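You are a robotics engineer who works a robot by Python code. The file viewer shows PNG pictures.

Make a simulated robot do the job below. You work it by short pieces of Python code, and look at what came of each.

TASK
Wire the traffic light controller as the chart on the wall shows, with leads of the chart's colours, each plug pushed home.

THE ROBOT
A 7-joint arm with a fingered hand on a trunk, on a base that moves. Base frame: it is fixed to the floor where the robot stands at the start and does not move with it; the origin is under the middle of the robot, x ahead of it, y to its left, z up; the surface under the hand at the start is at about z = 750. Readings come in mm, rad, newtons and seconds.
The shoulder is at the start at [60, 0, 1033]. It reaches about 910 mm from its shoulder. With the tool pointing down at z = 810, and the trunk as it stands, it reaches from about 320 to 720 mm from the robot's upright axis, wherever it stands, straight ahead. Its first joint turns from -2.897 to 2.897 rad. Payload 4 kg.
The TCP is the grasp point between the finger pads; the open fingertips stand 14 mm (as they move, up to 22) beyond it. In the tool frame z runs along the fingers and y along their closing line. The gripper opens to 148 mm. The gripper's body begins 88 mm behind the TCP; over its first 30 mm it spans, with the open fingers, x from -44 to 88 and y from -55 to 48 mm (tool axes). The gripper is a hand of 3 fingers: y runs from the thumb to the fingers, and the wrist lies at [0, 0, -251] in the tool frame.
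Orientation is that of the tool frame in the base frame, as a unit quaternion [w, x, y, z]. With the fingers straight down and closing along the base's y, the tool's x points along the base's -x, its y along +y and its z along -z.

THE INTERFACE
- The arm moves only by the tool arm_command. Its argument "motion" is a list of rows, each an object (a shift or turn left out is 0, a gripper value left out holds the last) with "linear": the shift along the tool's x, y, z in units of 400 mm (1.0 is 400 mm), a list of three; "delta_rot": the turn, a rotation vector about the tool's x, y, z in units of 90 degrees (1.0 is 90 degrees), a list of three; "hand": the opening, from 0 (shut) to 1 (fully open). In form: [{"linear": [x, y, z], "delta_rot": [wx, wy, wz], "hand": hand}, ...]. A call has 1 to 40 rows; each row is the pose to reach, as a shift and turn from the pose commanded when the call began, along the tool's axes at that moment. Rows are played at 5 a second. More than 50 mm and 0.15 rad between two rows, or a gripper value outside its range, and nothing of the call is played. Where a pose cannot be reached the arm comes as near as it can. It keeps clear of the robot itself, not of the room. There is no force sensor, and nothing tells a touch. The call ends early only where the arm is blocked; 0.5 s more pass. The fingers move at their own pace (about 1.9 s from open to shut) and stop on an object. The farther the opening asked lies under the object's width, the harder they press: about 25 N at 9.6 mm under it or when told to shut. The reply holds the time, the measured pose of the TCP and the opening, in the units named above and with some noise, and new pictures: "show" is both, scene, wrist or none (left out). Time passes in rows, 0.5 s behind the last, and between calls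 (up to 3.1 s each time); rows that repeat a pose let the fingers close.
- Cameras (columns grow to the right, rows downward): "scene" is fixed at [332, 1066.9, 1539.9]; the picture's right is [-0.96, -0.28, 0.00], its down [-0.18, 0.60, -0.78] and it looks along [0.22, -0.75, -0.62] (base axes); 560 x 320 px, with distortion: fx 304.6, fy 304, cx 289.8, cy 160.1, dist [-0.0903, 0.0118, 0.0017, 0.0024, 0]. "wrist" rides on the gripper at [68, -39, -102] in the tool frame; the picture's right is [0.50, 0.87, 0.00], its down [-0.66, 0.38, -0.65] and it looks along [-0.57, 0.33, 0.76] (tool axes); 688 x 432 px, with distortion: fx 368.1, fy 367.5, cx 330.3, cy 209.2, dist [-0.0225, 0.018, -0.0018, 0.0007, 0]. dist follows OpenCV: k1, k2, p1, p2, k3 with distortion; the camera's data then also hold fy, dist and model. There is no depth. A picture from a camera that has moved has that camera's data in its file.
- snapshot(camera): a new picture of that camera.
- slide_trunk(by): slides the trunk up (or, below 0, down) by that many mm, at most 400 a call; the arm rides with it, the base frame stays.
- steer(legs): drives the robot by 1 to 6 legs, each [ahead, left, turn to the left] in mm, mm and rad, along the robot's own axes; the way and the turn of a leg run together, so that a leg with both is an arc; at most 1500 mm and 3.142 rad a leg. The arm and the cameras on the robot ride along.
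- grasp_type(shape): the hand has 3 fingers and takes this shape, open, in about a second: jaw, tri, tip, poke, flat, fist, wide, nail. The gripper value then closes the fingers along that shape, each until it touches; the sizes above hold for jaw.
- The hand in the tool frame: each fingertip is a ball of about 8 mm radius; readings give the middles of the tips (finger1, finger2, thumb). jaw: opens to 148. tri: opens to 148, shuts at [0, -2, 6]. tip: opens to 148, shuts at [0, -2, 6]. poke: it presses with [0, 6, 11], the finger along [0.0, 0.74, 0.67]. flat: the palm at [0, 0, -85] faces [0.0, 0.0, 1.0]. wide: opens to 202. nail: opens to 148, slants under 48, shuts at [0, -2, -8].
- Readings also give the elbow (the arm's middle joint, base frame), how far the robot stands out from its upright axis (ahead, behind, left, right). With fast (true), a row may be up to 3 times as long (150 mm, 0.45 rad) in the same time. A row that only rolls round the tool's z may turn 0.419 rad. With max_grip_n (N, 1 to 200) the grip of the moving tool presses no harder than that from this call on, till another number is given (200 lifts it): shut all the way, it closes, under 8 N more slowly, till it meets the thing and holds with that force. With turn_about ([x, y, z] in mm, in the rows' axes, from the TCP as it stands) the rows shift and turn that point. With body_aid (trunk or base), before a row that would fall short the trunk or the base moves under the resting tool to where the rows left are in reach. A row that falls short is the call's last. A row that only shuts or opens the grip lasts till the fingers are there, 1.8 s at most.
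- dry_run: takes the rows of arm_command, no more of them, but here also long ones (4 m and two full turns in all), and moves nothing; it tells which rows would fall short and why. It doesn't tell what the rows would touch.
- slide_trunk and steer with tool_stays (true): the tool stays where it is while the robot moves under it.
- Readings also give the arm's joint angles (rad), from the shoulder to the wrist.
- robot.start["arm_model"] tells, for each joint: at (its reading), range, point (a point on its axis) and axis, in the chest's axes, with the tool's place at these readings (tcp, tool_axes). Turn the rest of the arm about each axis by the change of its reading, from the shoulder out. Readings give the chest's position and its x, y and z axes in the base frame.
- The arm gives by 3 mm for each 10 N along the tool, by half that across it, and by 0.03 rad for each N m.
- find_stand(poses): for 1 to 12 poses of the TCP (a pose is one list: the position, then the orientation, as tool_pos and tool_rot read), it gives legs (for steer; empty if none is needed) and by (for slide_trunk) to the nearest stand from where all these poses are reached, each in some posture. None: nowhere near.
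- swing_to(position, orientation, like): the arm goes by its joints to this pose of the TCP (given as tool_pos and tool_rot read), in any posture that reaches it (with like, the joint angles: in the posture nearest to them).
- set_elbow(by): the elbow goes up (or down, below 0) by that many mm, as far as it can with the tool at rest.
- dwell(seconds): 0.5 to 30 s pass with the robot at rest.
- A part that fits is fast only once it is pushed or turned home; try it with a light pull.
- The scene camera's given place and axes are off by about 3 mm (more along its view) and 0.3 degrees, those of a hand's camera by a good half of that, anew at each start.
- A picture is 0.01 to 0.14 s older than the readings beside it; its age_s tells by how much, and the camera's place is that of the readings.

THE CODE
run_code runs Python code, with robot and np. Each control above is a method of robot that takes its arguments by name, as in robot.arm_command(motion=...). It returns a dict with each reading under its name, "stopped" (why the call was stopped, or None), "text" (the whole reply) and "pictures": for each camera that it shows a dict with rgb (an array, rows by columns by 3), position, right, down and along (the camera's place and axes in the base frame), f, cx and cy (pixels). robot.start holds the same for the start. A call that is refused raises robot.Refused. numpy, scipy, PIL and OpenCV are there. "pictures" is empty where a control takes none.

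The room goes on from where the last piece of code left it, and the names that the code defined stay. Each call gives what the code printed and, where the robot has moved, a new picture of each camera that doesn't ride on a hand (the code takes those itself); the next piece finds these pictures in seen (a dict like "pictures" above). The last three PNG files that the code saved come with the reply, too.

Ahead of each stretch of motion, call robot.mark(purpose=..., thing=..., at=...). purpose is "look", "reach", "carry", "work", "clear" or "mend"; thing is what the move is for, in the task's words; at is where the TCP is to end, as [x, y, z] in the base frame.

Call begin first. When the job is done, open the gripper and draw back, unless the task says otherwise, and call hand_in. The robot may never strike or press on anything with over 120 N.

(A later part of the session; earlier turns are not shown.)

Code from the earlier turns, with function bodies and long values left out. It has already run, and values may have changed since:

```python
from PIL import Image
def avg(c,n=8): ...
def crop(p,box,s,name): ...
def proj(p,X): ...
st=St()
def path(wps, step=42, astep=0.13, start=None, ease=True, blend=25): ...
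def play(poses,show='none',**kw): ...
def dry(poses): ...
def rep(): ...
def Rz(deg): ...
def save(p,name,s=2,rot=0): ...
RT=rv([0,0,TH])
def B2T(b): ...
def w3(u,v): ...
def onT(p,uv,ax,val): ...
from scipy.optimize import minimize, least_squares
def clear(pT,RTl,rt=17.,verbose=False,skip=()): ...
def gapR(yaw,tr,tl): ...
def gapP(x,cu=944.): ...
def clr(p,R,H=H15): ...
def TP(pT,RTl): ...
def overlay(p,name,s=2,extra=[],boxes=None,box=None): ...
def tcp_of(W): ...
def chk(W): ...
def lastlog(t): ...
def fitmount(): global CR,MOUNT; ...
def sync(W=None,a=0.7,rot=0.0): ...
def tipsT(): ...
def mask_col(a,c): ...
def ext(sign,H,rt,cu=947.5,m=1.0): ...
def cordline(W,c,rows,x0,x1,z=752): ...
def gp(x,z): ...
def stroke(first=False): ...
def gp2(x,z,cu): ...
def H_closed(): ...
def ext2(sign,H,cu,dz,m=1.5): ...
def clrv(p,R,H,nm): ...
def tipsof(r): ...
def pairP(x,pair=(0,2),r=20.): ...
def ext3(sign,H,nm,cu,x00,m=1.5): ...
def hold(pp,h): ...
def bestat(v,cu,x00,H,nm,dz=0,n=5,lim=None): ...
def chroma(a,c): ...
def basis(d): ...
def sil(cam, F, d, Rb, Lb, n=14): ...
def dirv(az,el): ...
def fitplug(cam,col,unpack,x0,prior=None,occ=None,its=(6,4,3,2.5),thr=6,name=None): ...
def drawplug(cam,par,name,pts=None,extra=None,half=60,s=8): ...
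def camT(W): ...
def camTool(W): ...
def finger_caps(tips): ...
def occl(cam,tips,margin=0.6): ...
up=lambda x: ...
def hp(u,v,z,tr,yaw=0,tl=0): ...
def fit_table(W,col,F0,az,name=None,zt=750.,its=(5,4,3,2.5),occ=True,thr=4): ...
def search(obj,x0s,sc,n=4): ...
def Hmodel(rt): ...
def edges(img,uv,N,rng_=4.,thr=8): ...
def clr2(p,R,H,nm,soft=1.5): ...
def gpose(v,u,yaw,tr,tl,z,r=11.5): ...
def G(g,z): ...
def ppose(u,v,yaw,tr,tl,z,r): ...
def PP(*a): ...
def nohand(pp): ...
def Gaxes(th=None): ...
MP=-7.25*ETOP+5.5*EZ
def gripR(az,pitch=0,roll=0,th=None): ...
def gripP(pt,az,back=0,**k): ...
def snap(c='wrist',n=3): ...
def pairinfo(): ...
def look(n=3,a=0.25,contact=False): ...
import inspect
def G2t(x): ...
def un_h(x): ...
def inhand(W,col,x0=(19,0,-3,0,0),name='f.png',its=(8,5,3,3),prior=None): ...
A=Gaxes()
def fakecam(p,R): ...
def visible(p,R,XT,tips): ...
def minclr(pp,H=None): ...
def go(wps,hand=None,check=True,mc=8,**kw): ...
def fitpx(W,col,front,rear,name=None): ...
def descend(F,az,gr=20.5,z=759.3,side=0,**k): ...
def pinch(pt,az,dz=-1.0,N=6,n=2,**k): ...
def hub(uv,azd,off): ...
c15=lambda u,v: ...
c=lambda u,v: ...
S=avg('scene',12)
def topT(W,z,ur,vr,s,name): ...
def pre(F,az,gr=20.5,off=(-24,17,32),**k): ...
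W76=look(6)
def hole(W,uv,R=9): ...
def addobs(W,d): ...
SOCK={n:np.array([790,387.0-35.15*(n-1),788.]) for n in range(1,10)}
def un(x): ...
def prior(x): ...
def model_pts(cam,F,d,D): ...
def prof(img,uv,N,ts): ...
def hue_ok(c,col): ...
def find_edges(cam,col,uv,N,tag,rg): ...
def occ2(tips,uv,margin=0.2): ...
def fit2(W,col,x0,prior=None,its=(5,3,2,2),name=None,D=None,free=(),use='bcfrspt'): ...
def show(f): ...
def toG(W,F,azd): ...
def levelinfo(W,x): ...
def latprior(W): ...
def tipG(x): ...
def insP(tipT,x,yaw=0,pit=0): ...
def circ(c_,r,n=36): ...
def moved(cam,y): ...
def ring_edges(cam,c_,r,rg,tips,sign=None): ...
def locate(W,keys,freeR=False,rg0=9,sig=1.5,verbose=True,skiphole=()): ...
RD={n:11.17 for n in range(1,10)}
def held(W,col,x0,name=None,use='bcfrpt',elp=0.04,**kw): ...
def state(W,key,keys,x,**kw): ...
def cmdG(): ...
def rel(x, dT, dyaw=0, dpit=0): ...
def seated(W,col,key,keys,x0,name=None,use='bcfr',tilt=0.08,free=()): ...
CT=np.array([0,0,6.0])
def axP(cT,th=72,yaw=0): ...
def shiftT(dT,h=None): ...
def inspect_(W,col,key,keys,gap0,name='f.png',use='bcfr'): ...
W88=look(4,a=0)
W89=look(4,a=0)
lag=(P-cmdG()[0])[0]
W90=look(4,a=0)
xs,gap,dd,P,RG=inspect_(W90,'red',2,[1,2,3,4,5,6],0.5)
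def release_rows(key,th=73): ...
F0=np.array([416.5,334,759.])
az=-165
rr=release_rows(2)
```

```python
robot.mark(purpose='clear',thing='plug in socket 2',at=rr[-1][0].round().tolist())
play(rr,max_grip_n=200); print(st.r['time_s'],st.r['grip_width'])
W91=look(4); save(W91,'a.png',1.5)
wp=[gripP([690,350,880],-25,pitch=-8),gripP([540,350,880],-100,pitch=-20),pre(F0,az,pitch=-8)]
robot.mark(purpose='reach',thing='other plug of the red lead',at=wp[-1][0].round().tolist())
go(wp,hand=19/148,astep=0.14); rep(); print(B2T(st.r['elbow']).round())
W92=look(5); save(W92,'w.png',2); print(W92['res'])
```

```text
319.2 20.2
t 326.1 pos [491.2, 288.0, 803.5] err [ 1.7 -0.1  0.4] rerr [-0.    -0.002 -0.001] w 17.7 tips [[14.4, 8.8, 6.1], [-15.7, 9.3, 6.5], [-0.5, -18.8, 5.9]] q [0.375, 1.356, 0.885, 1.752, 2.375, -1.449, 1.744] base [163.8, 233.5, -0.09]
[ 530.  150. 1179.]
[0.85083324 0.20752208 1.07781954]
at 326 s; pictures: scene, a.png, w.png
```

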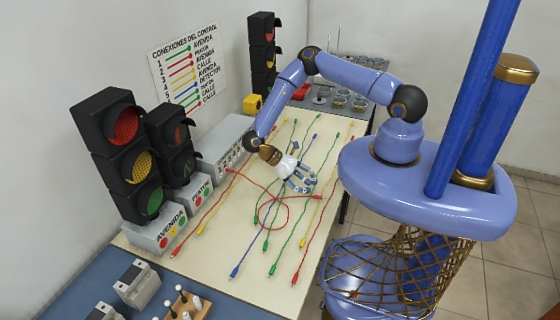

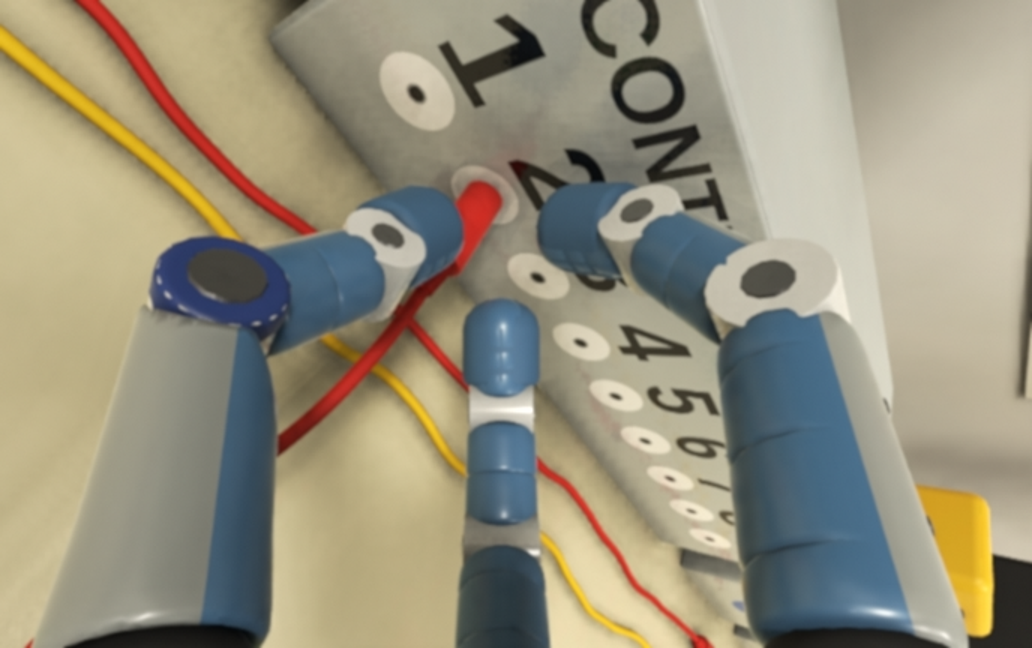

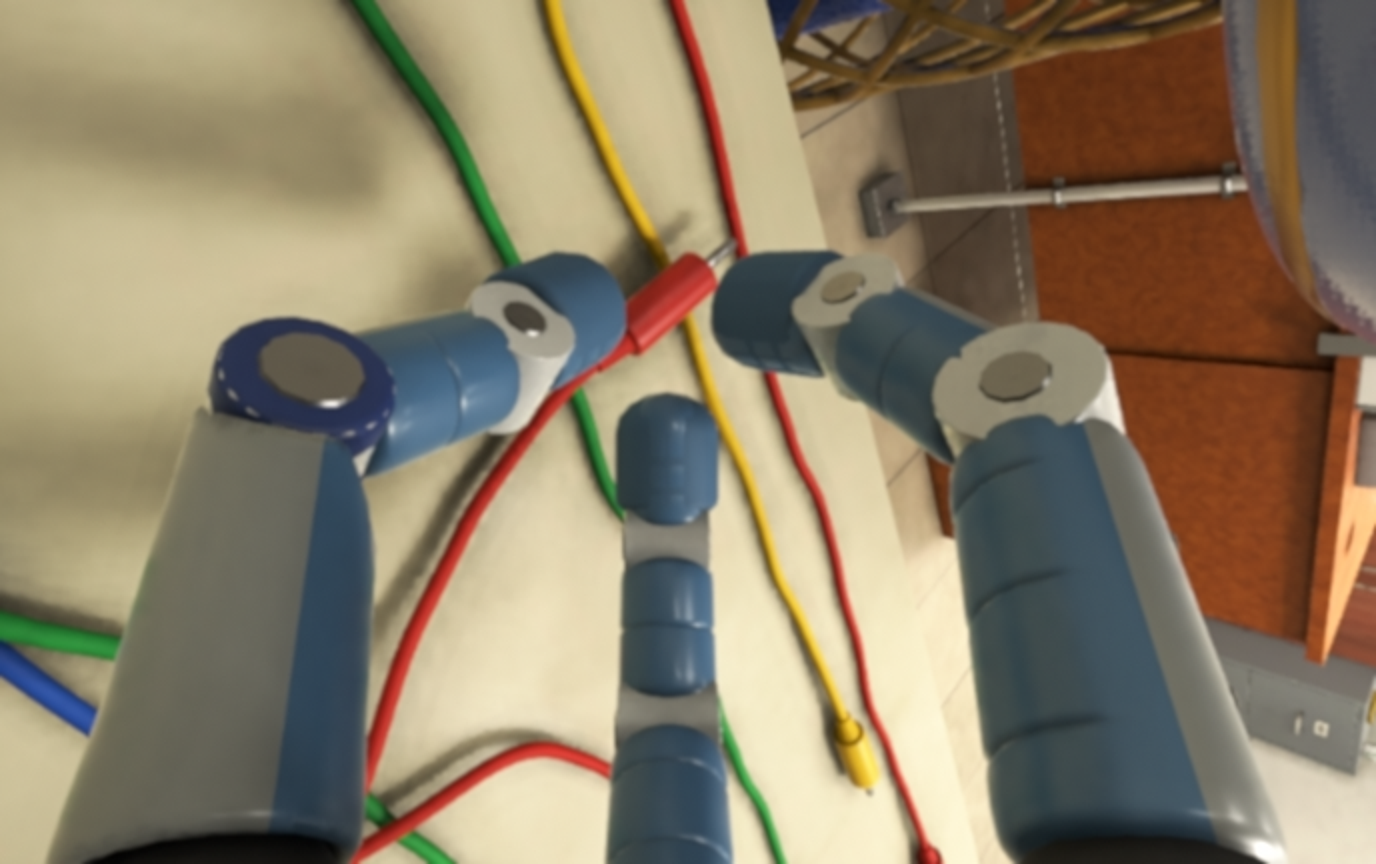

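```python
S2=avg('scene',8); df=np.abs(S2['rgb']-S['rgb']).max(2); Image.fromarray(np.clip(df*4,0,255).astype(np.uint8)).resize((1120,640)).save('d.png')
def fit_free(W,col,F0,az0,el0,prior_T,name=None,its=(7,4,3,2)):
    p,R=W['tcp']; RG=RT.T@R@A; P=B2T(p+R@MP); f=(np.array(F0,float)-P)@RG; dd=dirv(np.radians(az0),np.radians(el0))@RG
    x0=np.r_[f,np.arctan2(dd[1],dd[0]),np.arcsin(dd[2])]
    W2=dict(W); fr=fit2(W2,col,x0,prior=lambda y:prior_T(P+RG@y[:3],RG@dirv(y[3],y[4])),use='bcfrpt',name=name,its=its); x=fr['x']
    F=P+RG@x[:3]; dd=RG@dirv(x[3],x[4]); az=np.degrees(np.arctan2(dd[1],dd[0])); el=np.degrees(np.arcsin(dd[2]))
    print('F',F.round(1),'az',round(az,1),'el',round(el,1),'rms',round(fr['rms'],2),list(fr['n'].values())); return F,az,el
Yn=onT(W92,[w3(*q) for q in [(600,140),(655,245),(690,325),(715,400)]],2,753); print(Yn.round(1))
Gc=onT(W92,[w3(*q) for q in [(470,170),(512,260),(580,405),(615,505)]],2,753); print(Gc.round(1))
uc=Yn[1:3,0].mean()
def prT(F,dd): return [(F[2]+(uc-F[0])/dd[0]*dd[2]-761.5)/0.5]
F,az,el=fit_free(W92,'red',onT(W92,[w3(700,270)],2,763)[0],-165,8,prT,'f.png')
```

```text
[[422.4 296.5 753. ]
 [417.8 324.8 753. ]
 [415.9 348.7 753. ]
 [416.5 372.4 753. ]]
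[[456.1 290.4 753. ]
 [456.  310.6 753. ]
 [455.7 348.9 753. ]
 [458.7 378.1 753. ]]
F [413.7 334.4 760.5] az -173.0 el 2.1 rms 0.31 [23, 5, 9, 3, 0, 8, 2]
at 326 s; pictures: d.png, f.png
```

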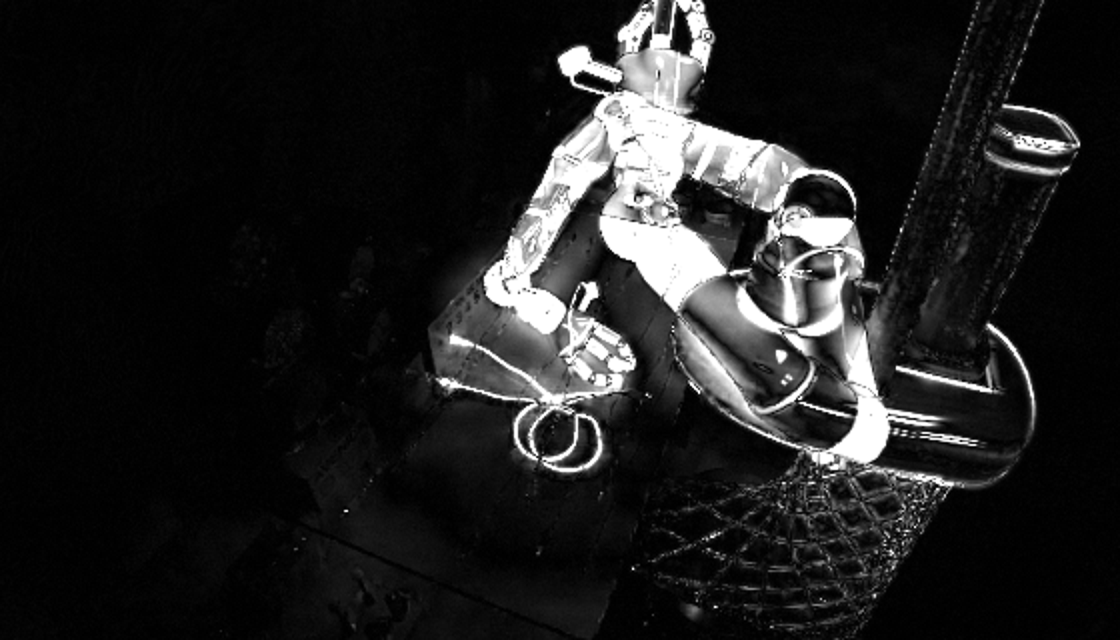

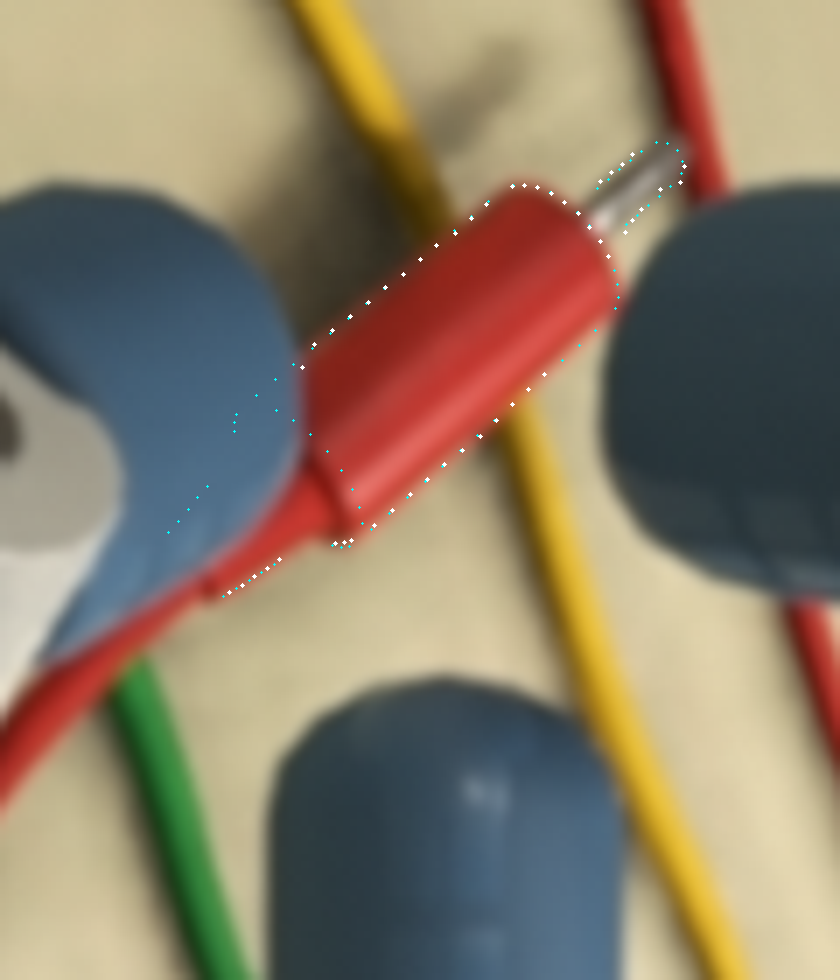

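```python
def pinch2(pt,az,dz=-0.6,o=9.5,N=6,n=3,**k):
    p,R=gripP(pt+[0,0,dz],az,**k); play([(p,R,o/148)]*n,max_grip_n=N); print('shut',st.r['time_s'],pairinfo())
k=dict(pitch=-5)
pt=descend(F,az,gr=19.5,z=762.3,**k)
W93=look(3,contact=True); print(W93['res']); f=fit2(W93,'red',toG(W93,F,az),use='bcfrpt',name='f.png'); show(f)
```

```text
down 327.4 w 17.7 sep 32.0 top [14.0, -0.4, 19.7] f2 [-0.1, -15.9, -2.0] th [-1.1, 16.0, -2.4]
[-0.91827903  0.16567835  0.15296456]
F [19.15 -0.47 -0.68] az,el [1.3 9.2] [] sd [0.29 0.23 0.32] [0.5 0.8] rms 0.63 [20, 10, 9, 6, 0, 10, 5] {'b': -0.04, 'c': 0.16, 'f': 0.05, 'r': -0.31, 'p': 0.66, 't': -0.13}
at 327 s; pictures: scene, f.png
```

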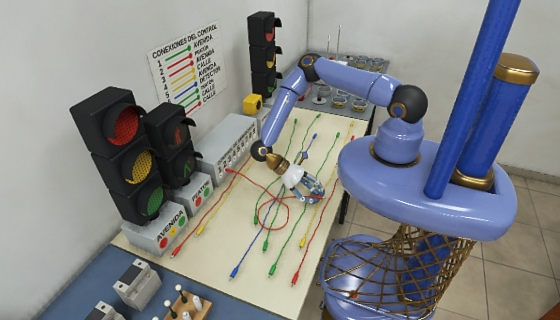

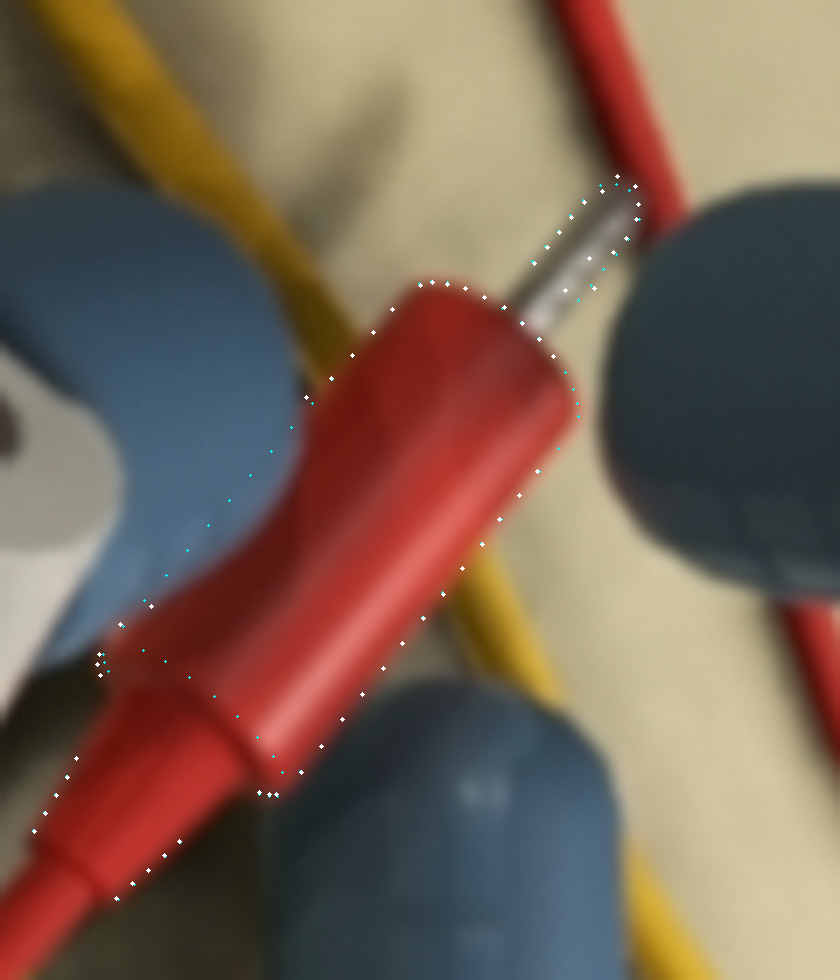

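```python
k=dict(pitch=-3); l=Rz(az)@np.array([0,1.,0]); pt=pt-0.6*l
pinch2(pt,az+1,dz=-1.8,**k)
W94=look(3,contact=True); xh=held(W94,'red',[19.3,0,0.5,0,0.12],'f.png')
SOCK['PEr']=np.array([790,484.4+46,788.])
tgt=SOCK['PEr']-[14,0,0]
wp=[gripP(pt+[4,0,30],az+4,**k),gripP([520,310,830],-125,pitch=-8),gripP([630,350,840],-75,pitch=-8),gripP([700,460,820],-25,pitch=-6),insP(tgt+[-12,-8,4],xh),insP(tgt,xh)]
pp=path(wp,step=30,astep=0.11); print(len(pp),minclr(pp),dry(pp)[:300])
```

```text
shut 328.4 w 13.3 sep 23.1 top [3.9, -0.1, 12.3] f2 [1.4, -11.4, 2.5] th [-0.7, 11.6, 1.5]
F [19.63 -0.72  0.8 ] az,el [0.9 6.4] [] sd [0.41 0.31 0.45] [0.4 0.6] rms 0.38 [7, 10, 7, 3, 0, 8, 5] {'b': 0.14, 'c': -0.34, 'f': 0.14, 'r': 0.39, 'p': 0.33, 't': -0.07}
30 21.4 every row is in reach
fingertips at the last pose, as now bent (base frame): [[791.0, 465.0, 802.0], [785.0, 454.0, 792.0], [786.0, 477.0, 790.0]]
at 328 s; pictures: scene, f.png
```

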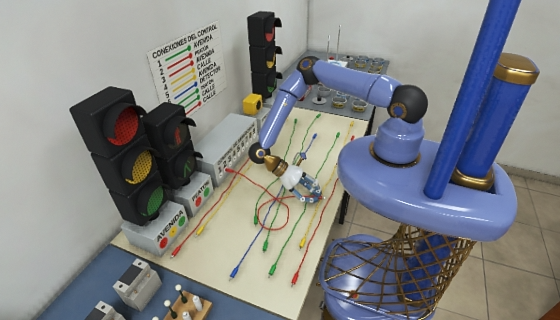

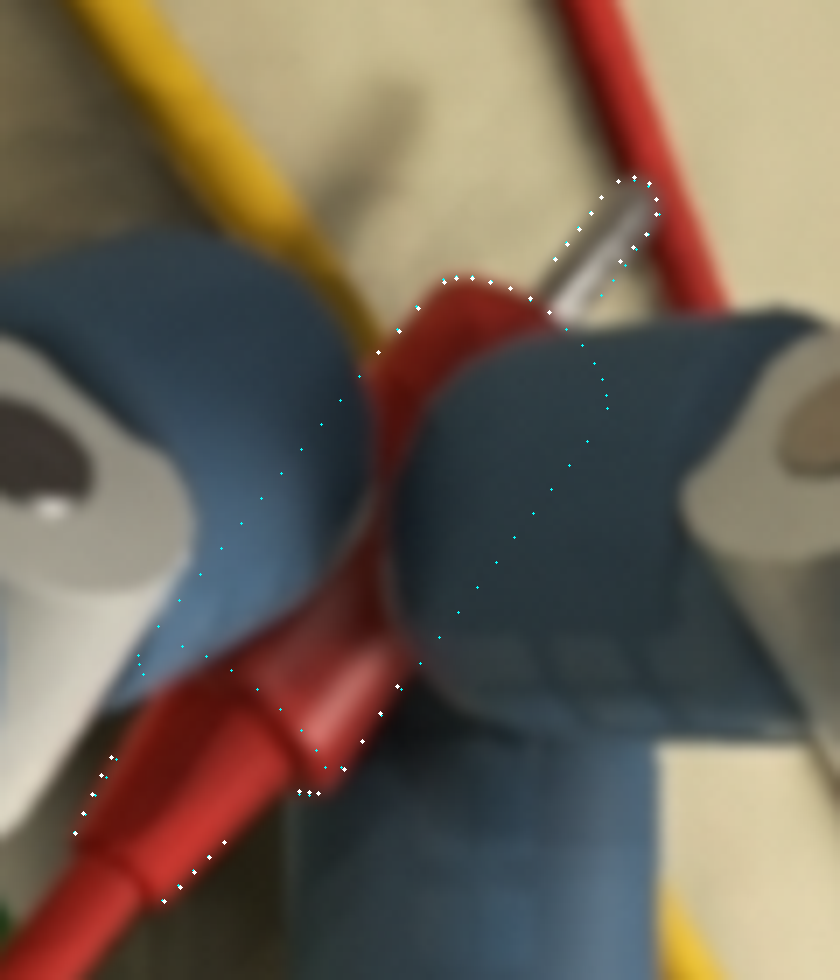

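```python
c=lambda u,v:(150+(u+.5)/6-.5,90+(v+.5)/6-.5)
X=onT(S2,[c(291,670),c(340,613)],0,790); print(X.round(1)); SOCK['PEr']=SOCK['PEg']+[0,X[0,1]-X[1,1],0]
tgt=SOCK['PEr']-[14,0,0]
wp=[gripP(pt+[4,0,30],az+4,**k),gripP([520,310,830],-125,pitch=-8),gripP([630,350,840],-75,pitch=-8),gripP([700,460,820],-25,pitch=-6),insP(tgt+[-12,-8,4],xh),insP(tgt,xh)]
robot.mark(purpose='carry',thing='red lead to PEATÓN red',at=insP(SOCK['PEr']+[6,0,0],xh)[0].round().tolist())
go(wp,step=32,astep=0.125); print(st.r['time_s'],pairinfo()); rep()
W95=look(6); save(W95,'w.png',2); print(W95['res'])
```

```text
[[790.  542.1 794.6]
 [790.  492.3 794.3]]
334.3 w 10.1 sep 22.8 top [7.5, -0.1, 14.3] f2 [1.0, -11.2, 0.2] th [0.6, 11.6, -0.4]
t 334.3 pos [786.2, 470.0, 798.7] err [0.  0.1 0.2] rerr [ 0.003  0.003 -0.004] w 10.1 tips [[7.5, 4.5, 3.7], [-11.3, 6.4, 6.2], [-0.5, -13.7, 6.2]] q [-0.148, 1.26, 0.714, 1.758, 0.819, -1.096, 0.241] base [163.8, 233.5, -0.09]
[ 0.48284908 -0.58454452  0.26522846]
at 334 s; pictures: scene, w.png
```

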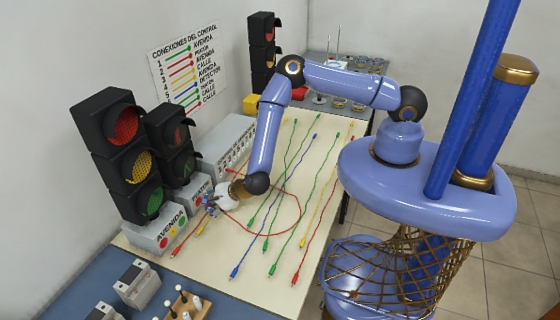

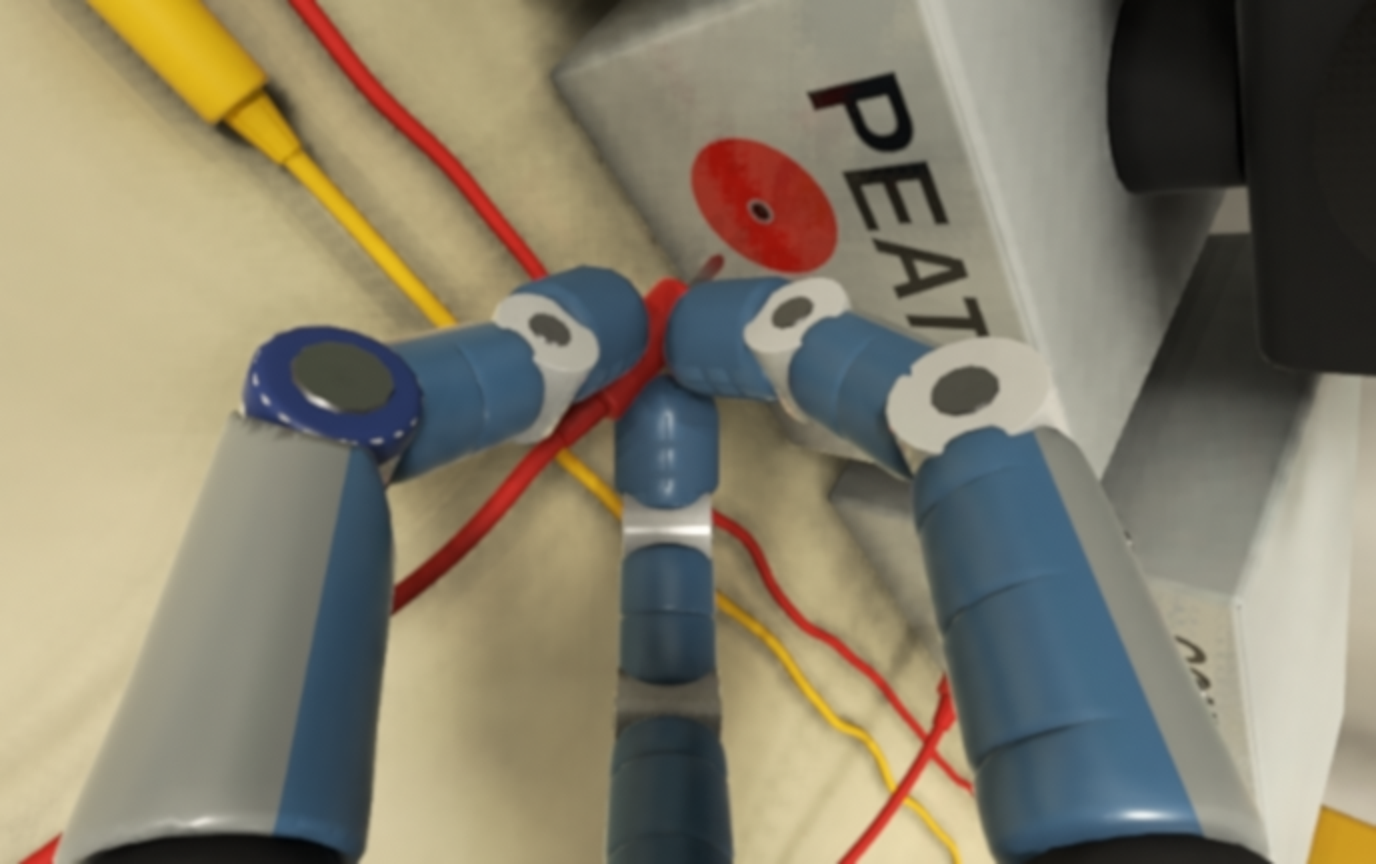

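```python
def survey(W,key,r0,u=790,px=None):
    cam=camT(W); h=hole(W,px if px is not None else proj(cam,[SOCK[key]])[0],12); c_=onT(W,[h],0,u)[0]; r=r0
    for rg in (7,4,2):
        uv,N,e=ring_edges(cam,c_,r,rg,W['tips']); ok=~np.isnan(e); tg=uv+np.nan_to_num(e)[:,None]*N
        s=least_squares(lambda y:np.r_[((proj(cam,circ(np.array([u,y[0],y[1]]),y[2]))-tg)*N).sum(1)[ok]/0.5,(proj(cam,[[u,y[0],y[1]]])[0]-h)/0.25],[c_[1],c_[2],r],loss='soft_l1'); c_=np.array([u,*s.x[:2]]); r=s.x[2]
    print(key,c_.round(2),'r',round(r,2),ok.sum(),'rms',np.sqrt(np.mean(s.fun**2)).round(2),'cam',cam['position'].round(1)); return c_,r
c1,r1_=survey(W95,'PEr',17,px=w3(761,210)); c2_,r2_=survey(W76,'PEg',17,px=w3(687,40))
P,RG,c76=locate(W76,[2,3,4])
xh=held(W95,'red',xh,'f.png',elp=0.15)
```

```text
PEr [790.   533.58 788.3 ] r 17.22 36 rms 0.54 cam [692.3 603.6 893.9]
PEg [790.   484.44 788.44] r 17.03 22 rms 0.52 cam [659.7 517.9 893.6]
holes [2] rings {2: 22, 3: 16} shift [-0.33  0.22  0.19] rot [-0.  -0.2 -1.2] [] rms 0.27
F [21.16 -2.15 -2.99] az,el [-5.1  4.1] [] sd [0.63 0.47 0.68] [0.7 1.2] rms 0.58 [8, 5, 6, 3, 0, 8, 2] {'b': 0.49, 'c': -0.38, 'f': -0.07, 'r': -0.18, 'p': 0.75, 't': 0.28}
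at 334 s; pictures: f.png
```

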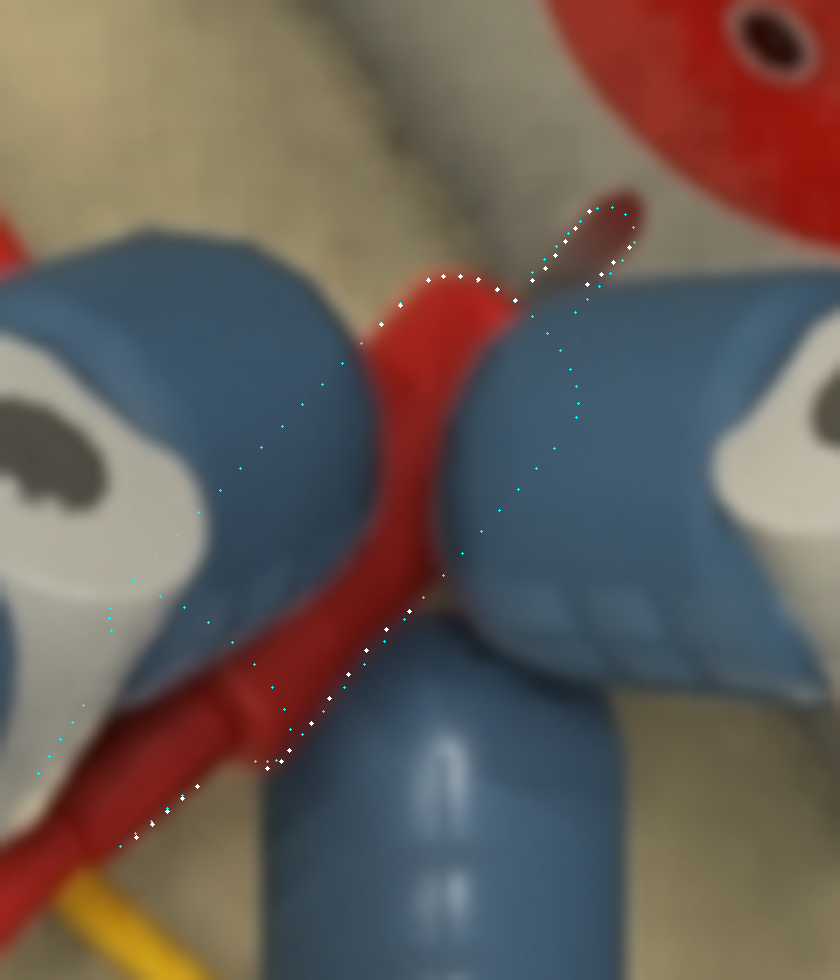

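```python
SOCK['PEr']=np.array([790,533.6,788.3]); SOCK['PEg']=np.array([790,484.4,788.3]); RD['PEr']=RD['PEg']=17.15
for x0 in ([20.5,-0.7,-0.5,0,0.22],[20,0,0,-0.05,0.15],[20,-1,-1,0.03,0.3]):
    x=held(W95,'red',x0,'f.png',elp=0.3); dd=dirv(x[3],x[4]); print('  axis at pair',(x[:3]-(x[0]-0.8)/dd[0]*dd).round(1),'tip',tipG(x).round(1))
```

```text
F [20.88 -1.69 -2.25] az,el [-3.2  7.3] [] sd [0.6  0.38 0.54] [1.6 2.6] rms 0.57 [9, 5, 6, 3, 0, 7, 0] {'b': 0.42, 'c': -0.21, 'f': 0.01, 'r': -0.18, 'p': 0.82}
  axis at pair [ 0.8 -0.6 -4.8] tip [34.5 -2.5 -0.5]
F [20.84 -1.67 -2.21] az,el [-3.3  7.1] [] sd [0.59 0.38 0.54] [1.5 2.5] rms 0.57 [9, 5, 6, 3, 0, 7, 0] {'b': 0.42, 'c': -0.21, 'f': 0.01, 'r': -0.18, 'p': 0.81}
  axis at pair [ 0.8 -0.5 -4.7] tip [34.5 -2.5 -0.5]
F [20.88 -1.68 -2.24] az,el [-3.1  7.4] [] sd [0.6  0.38 0.54] [1.6 2.7] rms 0.55 [9, 5, 6, 3, 0, 7, 0] {'b': 0.41, 'c': -0.2, 'f': 0.01, 'r': -0.18, 'p': 0.78}
  axis at pair [ 0.8 -0.6 -4.8] tip [34.5 -2.4 -0.5]
at 334 s; pictures: f.png
```

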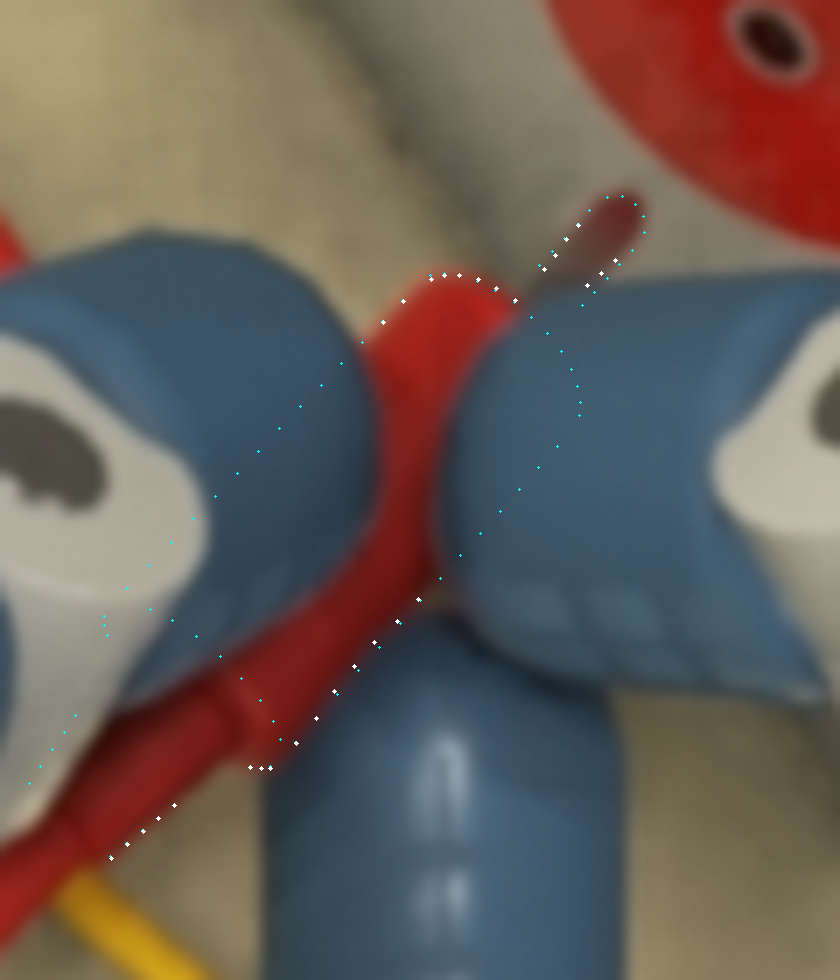

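```python
src=inspect.getsource(find_edges).replace("if tag[i] in 'pt' and (hue_ok(p[j-7],col)): continue","if tag[i]=='p' and hue_ok(p[j-7],col) and p[j-7].max()>125: continue"); exec(src)
xh=held(W95,'red',x,None,elp=0.3)
e,an,P,RG=state(W95,'PEr',['PEr'],xh,rg0=12)
p,R=rel(xh,np.array([-6.5,0,-1.2])-e,-an[0],-an[1])
play(hold(path([(p,R)],step=5,astep=0.05),0.0),max_grip_n=6); print(st.r['time_s'],pairinfo())
W96=look(6,a=0); xh=held(W96,'red',xh+[0,0,1,0,0],'f.png',elp=0.15); e,an,P,RG=state(W96,'PEr',['PEr'],xh)
```

```text
F [21.11 -1.78 -2.44] az,el [-2.6  8.2] [] sd [0.51 0.4  0.56] [0.5 0.8] rms 0.5 [9, 5, 6, 3, 0, 9, 5] {'b': 0.38, 'c': -0.15, 'f': 0.03, 'r': -0.21, 'p': 0.69, 't': 0.05}
holes ['PEr'] rings {'PEr': 36} shift [ 0.53 -0.17 -0.38] rot [ 0.1  0.5 -1.1] [] rms 0.54
tip rel socket [-12.45  -1.81  -3.72] plug yaw,pitch [-3.8  1.5]
335.4 w 9.0 sep 22.8 top [6.9, 0.2, 12.5] f2 [1.0, -11.2, 0.2] th [0.6, 11.6, -0.4]
F [21.61 -1.68 -2.7 ] az,el [-1.5  9.5] [] sd [0.46 0.36 0.5 ] [0.5 0.7] rms 0.4 [9, 5, 6, 3, 0, 10, 5] {'b': 0.47, 'c': -0.12, 'f': 0.0, 'r': -0.21, 'p': 0.33, 't': 0.04}
holes ['PEr'] rings {'PEr': 25} shift [ 0.67 -0.01 -0.81] rot [ 0.5 -0.6 -0.3] [] rms 0.65
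tip rel socket [-5.68  0.81 -1.47] plug yaw,pitch [1.3 1.6]
at 335 s; pictures: scene, f.png
```

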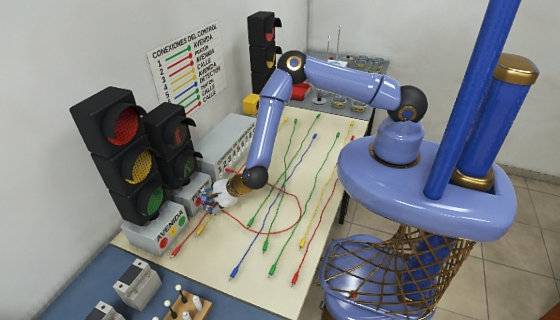

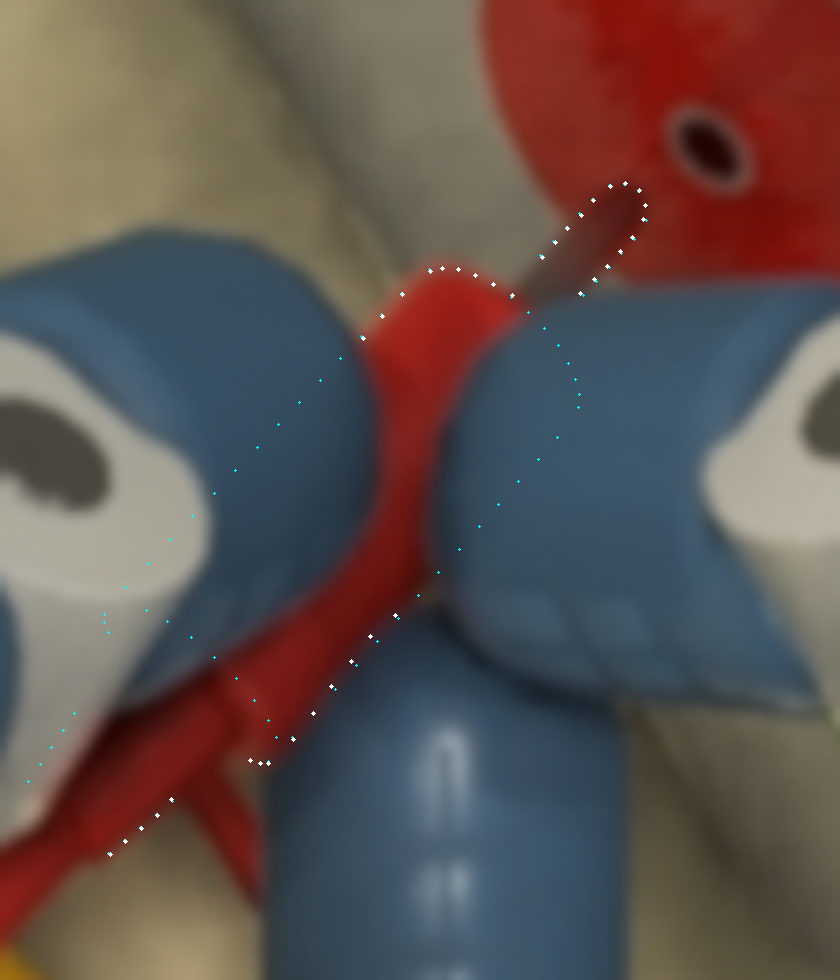

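```python
def latprior(W):
    g=(np.array(W['tips'])-MP)@A; m=g[1:].mean(0); e=(g[2]-g[1]); e/=np.linalg.norm(e)
    def pr(y):
        dd=dirv(y[3],y[4]); c_=y[:3]+(m[0]-y[0])/dd[0]*dd; return [((c_-m)@e+1.0)/0.55]
    return pr
p,R=rel(xh,np.array([-3.2,0,-0.4])-e,-an[0]*0.5,-an[1]*0.5)
play([(p,R,None)]); print(st.r['time_s'],pairinfo())
W97=look(6,a=0); xh=held(W97,'red',xh,'f.png',elp=0.15); e,an,P,RG=state(W97,'PEr',['PEr'],xh)
```

```text
335.9 w 9.0 sep 22.8 top [6.9, 0.2, 12.5] f2 [1.0, -11.2, 0.2] th [0.6, 11.6, -0.4]
F [21.53 -1.6  -2.57] az,el [-1.6  9.6] [] sd [0.39 0.3  0.43] [0.4 0.7] rms 0.41 [9, 4, 6, 3, 0, 9, 5] {'b': 0.47, 'c': -0.18, 'f': -0.02, 'r': -0.26, 'p': 0.26, 't': 0.08}
holes ['PEr'] rings {'PEr': 25} shift [-0.32  0.58 -0.64] rot [ 1.1  1.  -0.7] [] rms 0.83
tip rel socket [-4.49  0.65 -0.32] plug yaw,pitch [0.5 0.7]
at 336 s; pictures: scene, f.png
```

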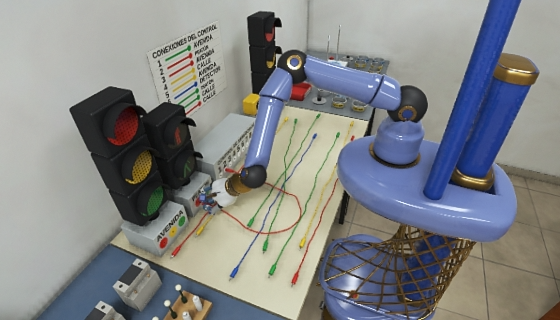

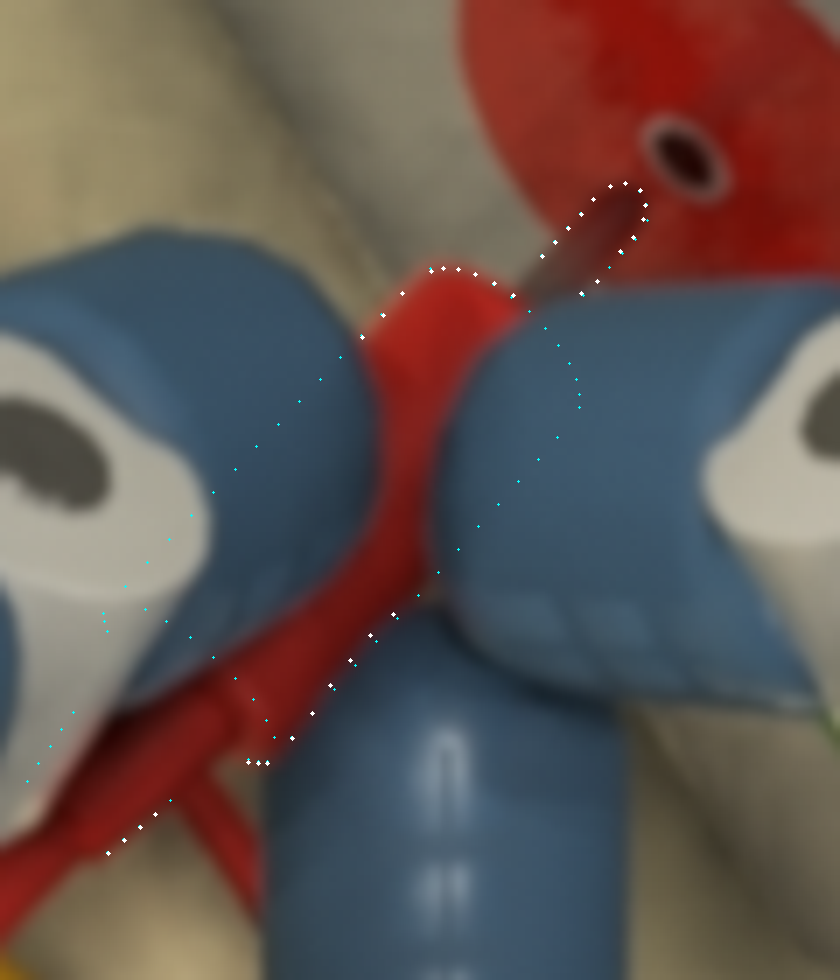

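```python
robot.mark(purpose='work',thing='plug of the red lead into PEATÓN red',at=insP(SOCK['PEr']+[13.6,0,0],xh)[0].round().tolist())
play([shiftT([du,-0.4,0.4]) for du in (2,5,8,10)]); print(st.r['time_s'],pairinfo())
W98=look(6,a=0); save(W98,'w.png',1.5); xs,gap,dd,P,RG=seated(W98,'red','PEr',['PEr'],xh-[1,0,0,0,0],'f.png'); print('lag',(P-cmdG()[0]).round(2))
```

```text
337.2 w 9.1 sep 16.0 top [6.9, 0.2, 12.5] f2 [0.3, -7.1, 3.1] th [1.4, 8.8, 2.0]
holes [] rings {'PEr': 20} shift [0.03 0.31 0.2 ] rot [ 0.2  1.5 -0.9] [] rms 0.37
F [20.68 -1.3  -3.48] az,el [-2.  9.] [] sd [5.93 0.73 1.17] [4.5 4.4] rms nan [0, 0, 0, 0, 0, 0, 0] {}
GAP 8.98 yaw,pitch [ 0.1 -0. ] pair mid - axis [0.  1.4 9.1] pair rel socket [-27.7   1.4   9. ]
lag [-0.22  0.32  0.11]
at 337 s; pictures: scene, w.png, f.png
```

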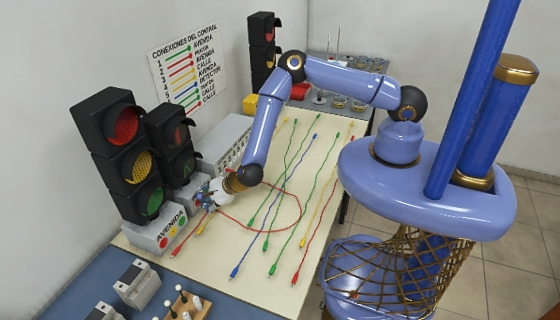

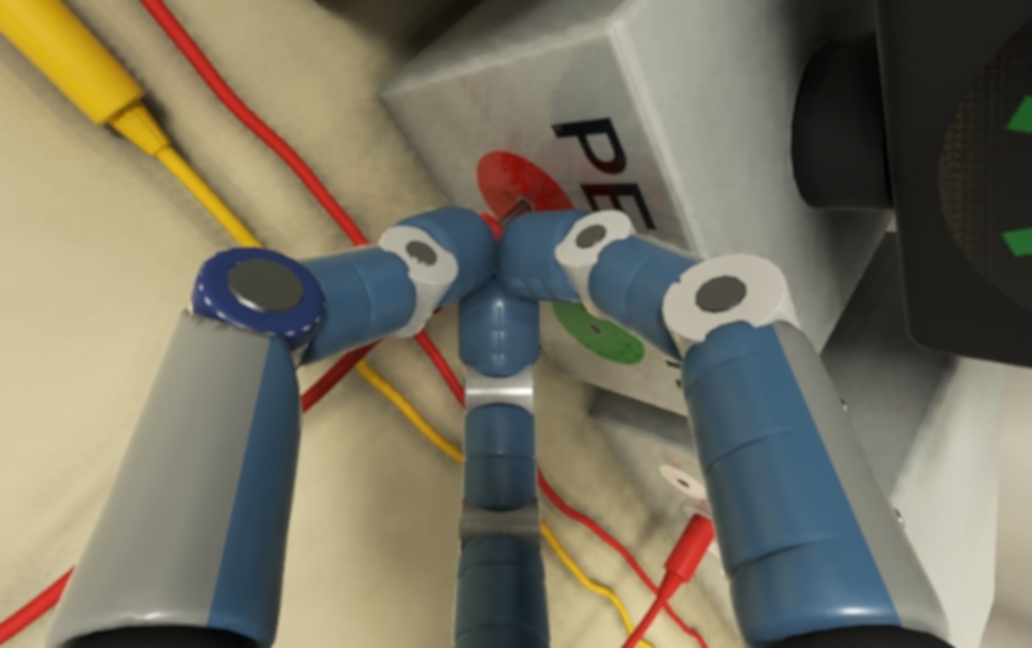

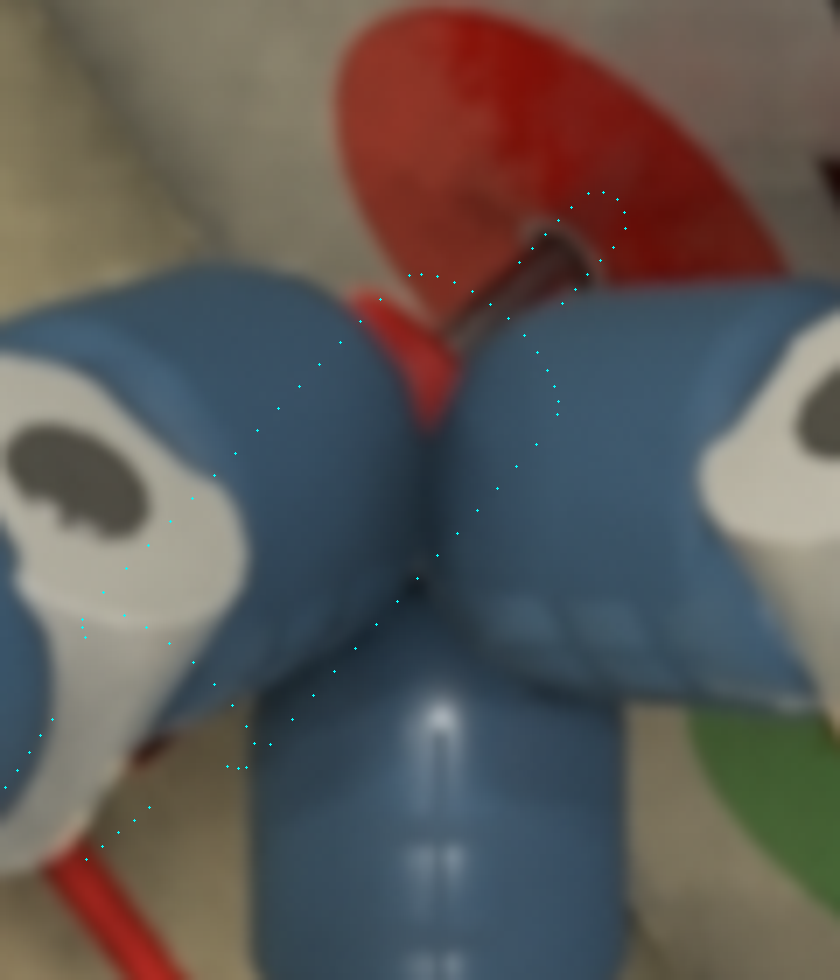

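```python
W99=look(8,a=0); crop(W99,(180,90,420,300),5,'w.png'); S=avg('scene',12); crop(S,(175,165,255,235),12,'s.png')
```

```text
at 337 s; pictures: w.png, s.png
```

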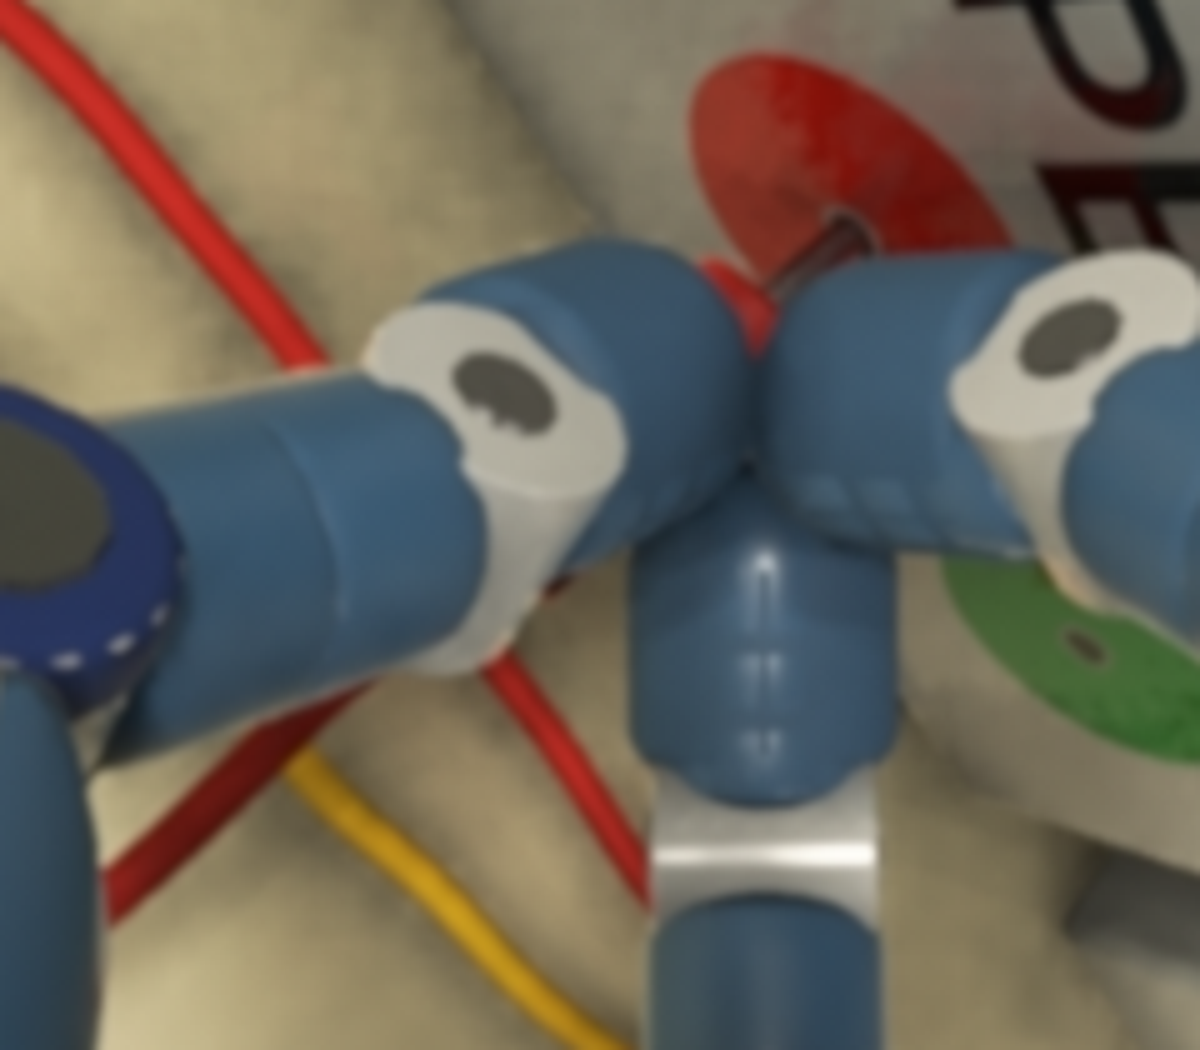

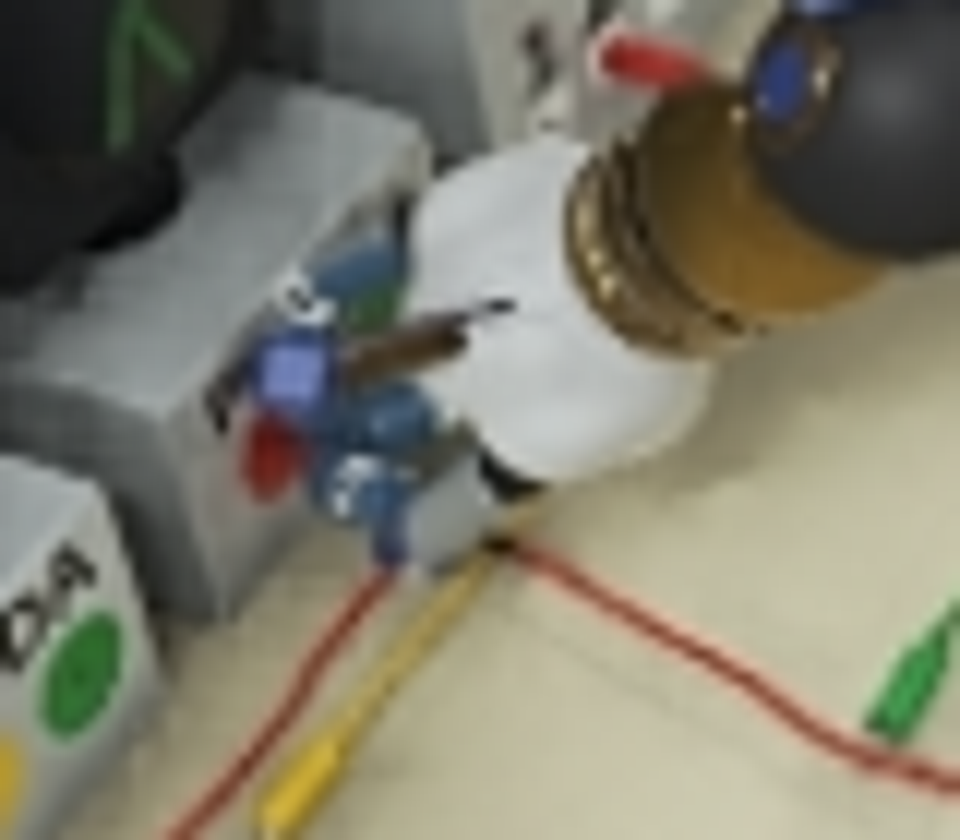

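```python
robot.mark(purpose='mend',thing='plug of the red lead at PEATÓN red',at=st.p.round().tolist())
play([shiftT([-5,0,0],23/148)]*2,max_grip_n=200); print(st.r['time_s'],pairinfo())
W100=look(8,a=0); crop(W100,(200,80,420,280),5,'w.png')
```

```text
338.1 w 23.2 sep 32.1 top [15.9, -0.5, 22.2] f2 [-1.3, -15.2, -1.1] th [-0.5, 16.9, -1.9]
at 338 s; pictures: scene, w.png
```

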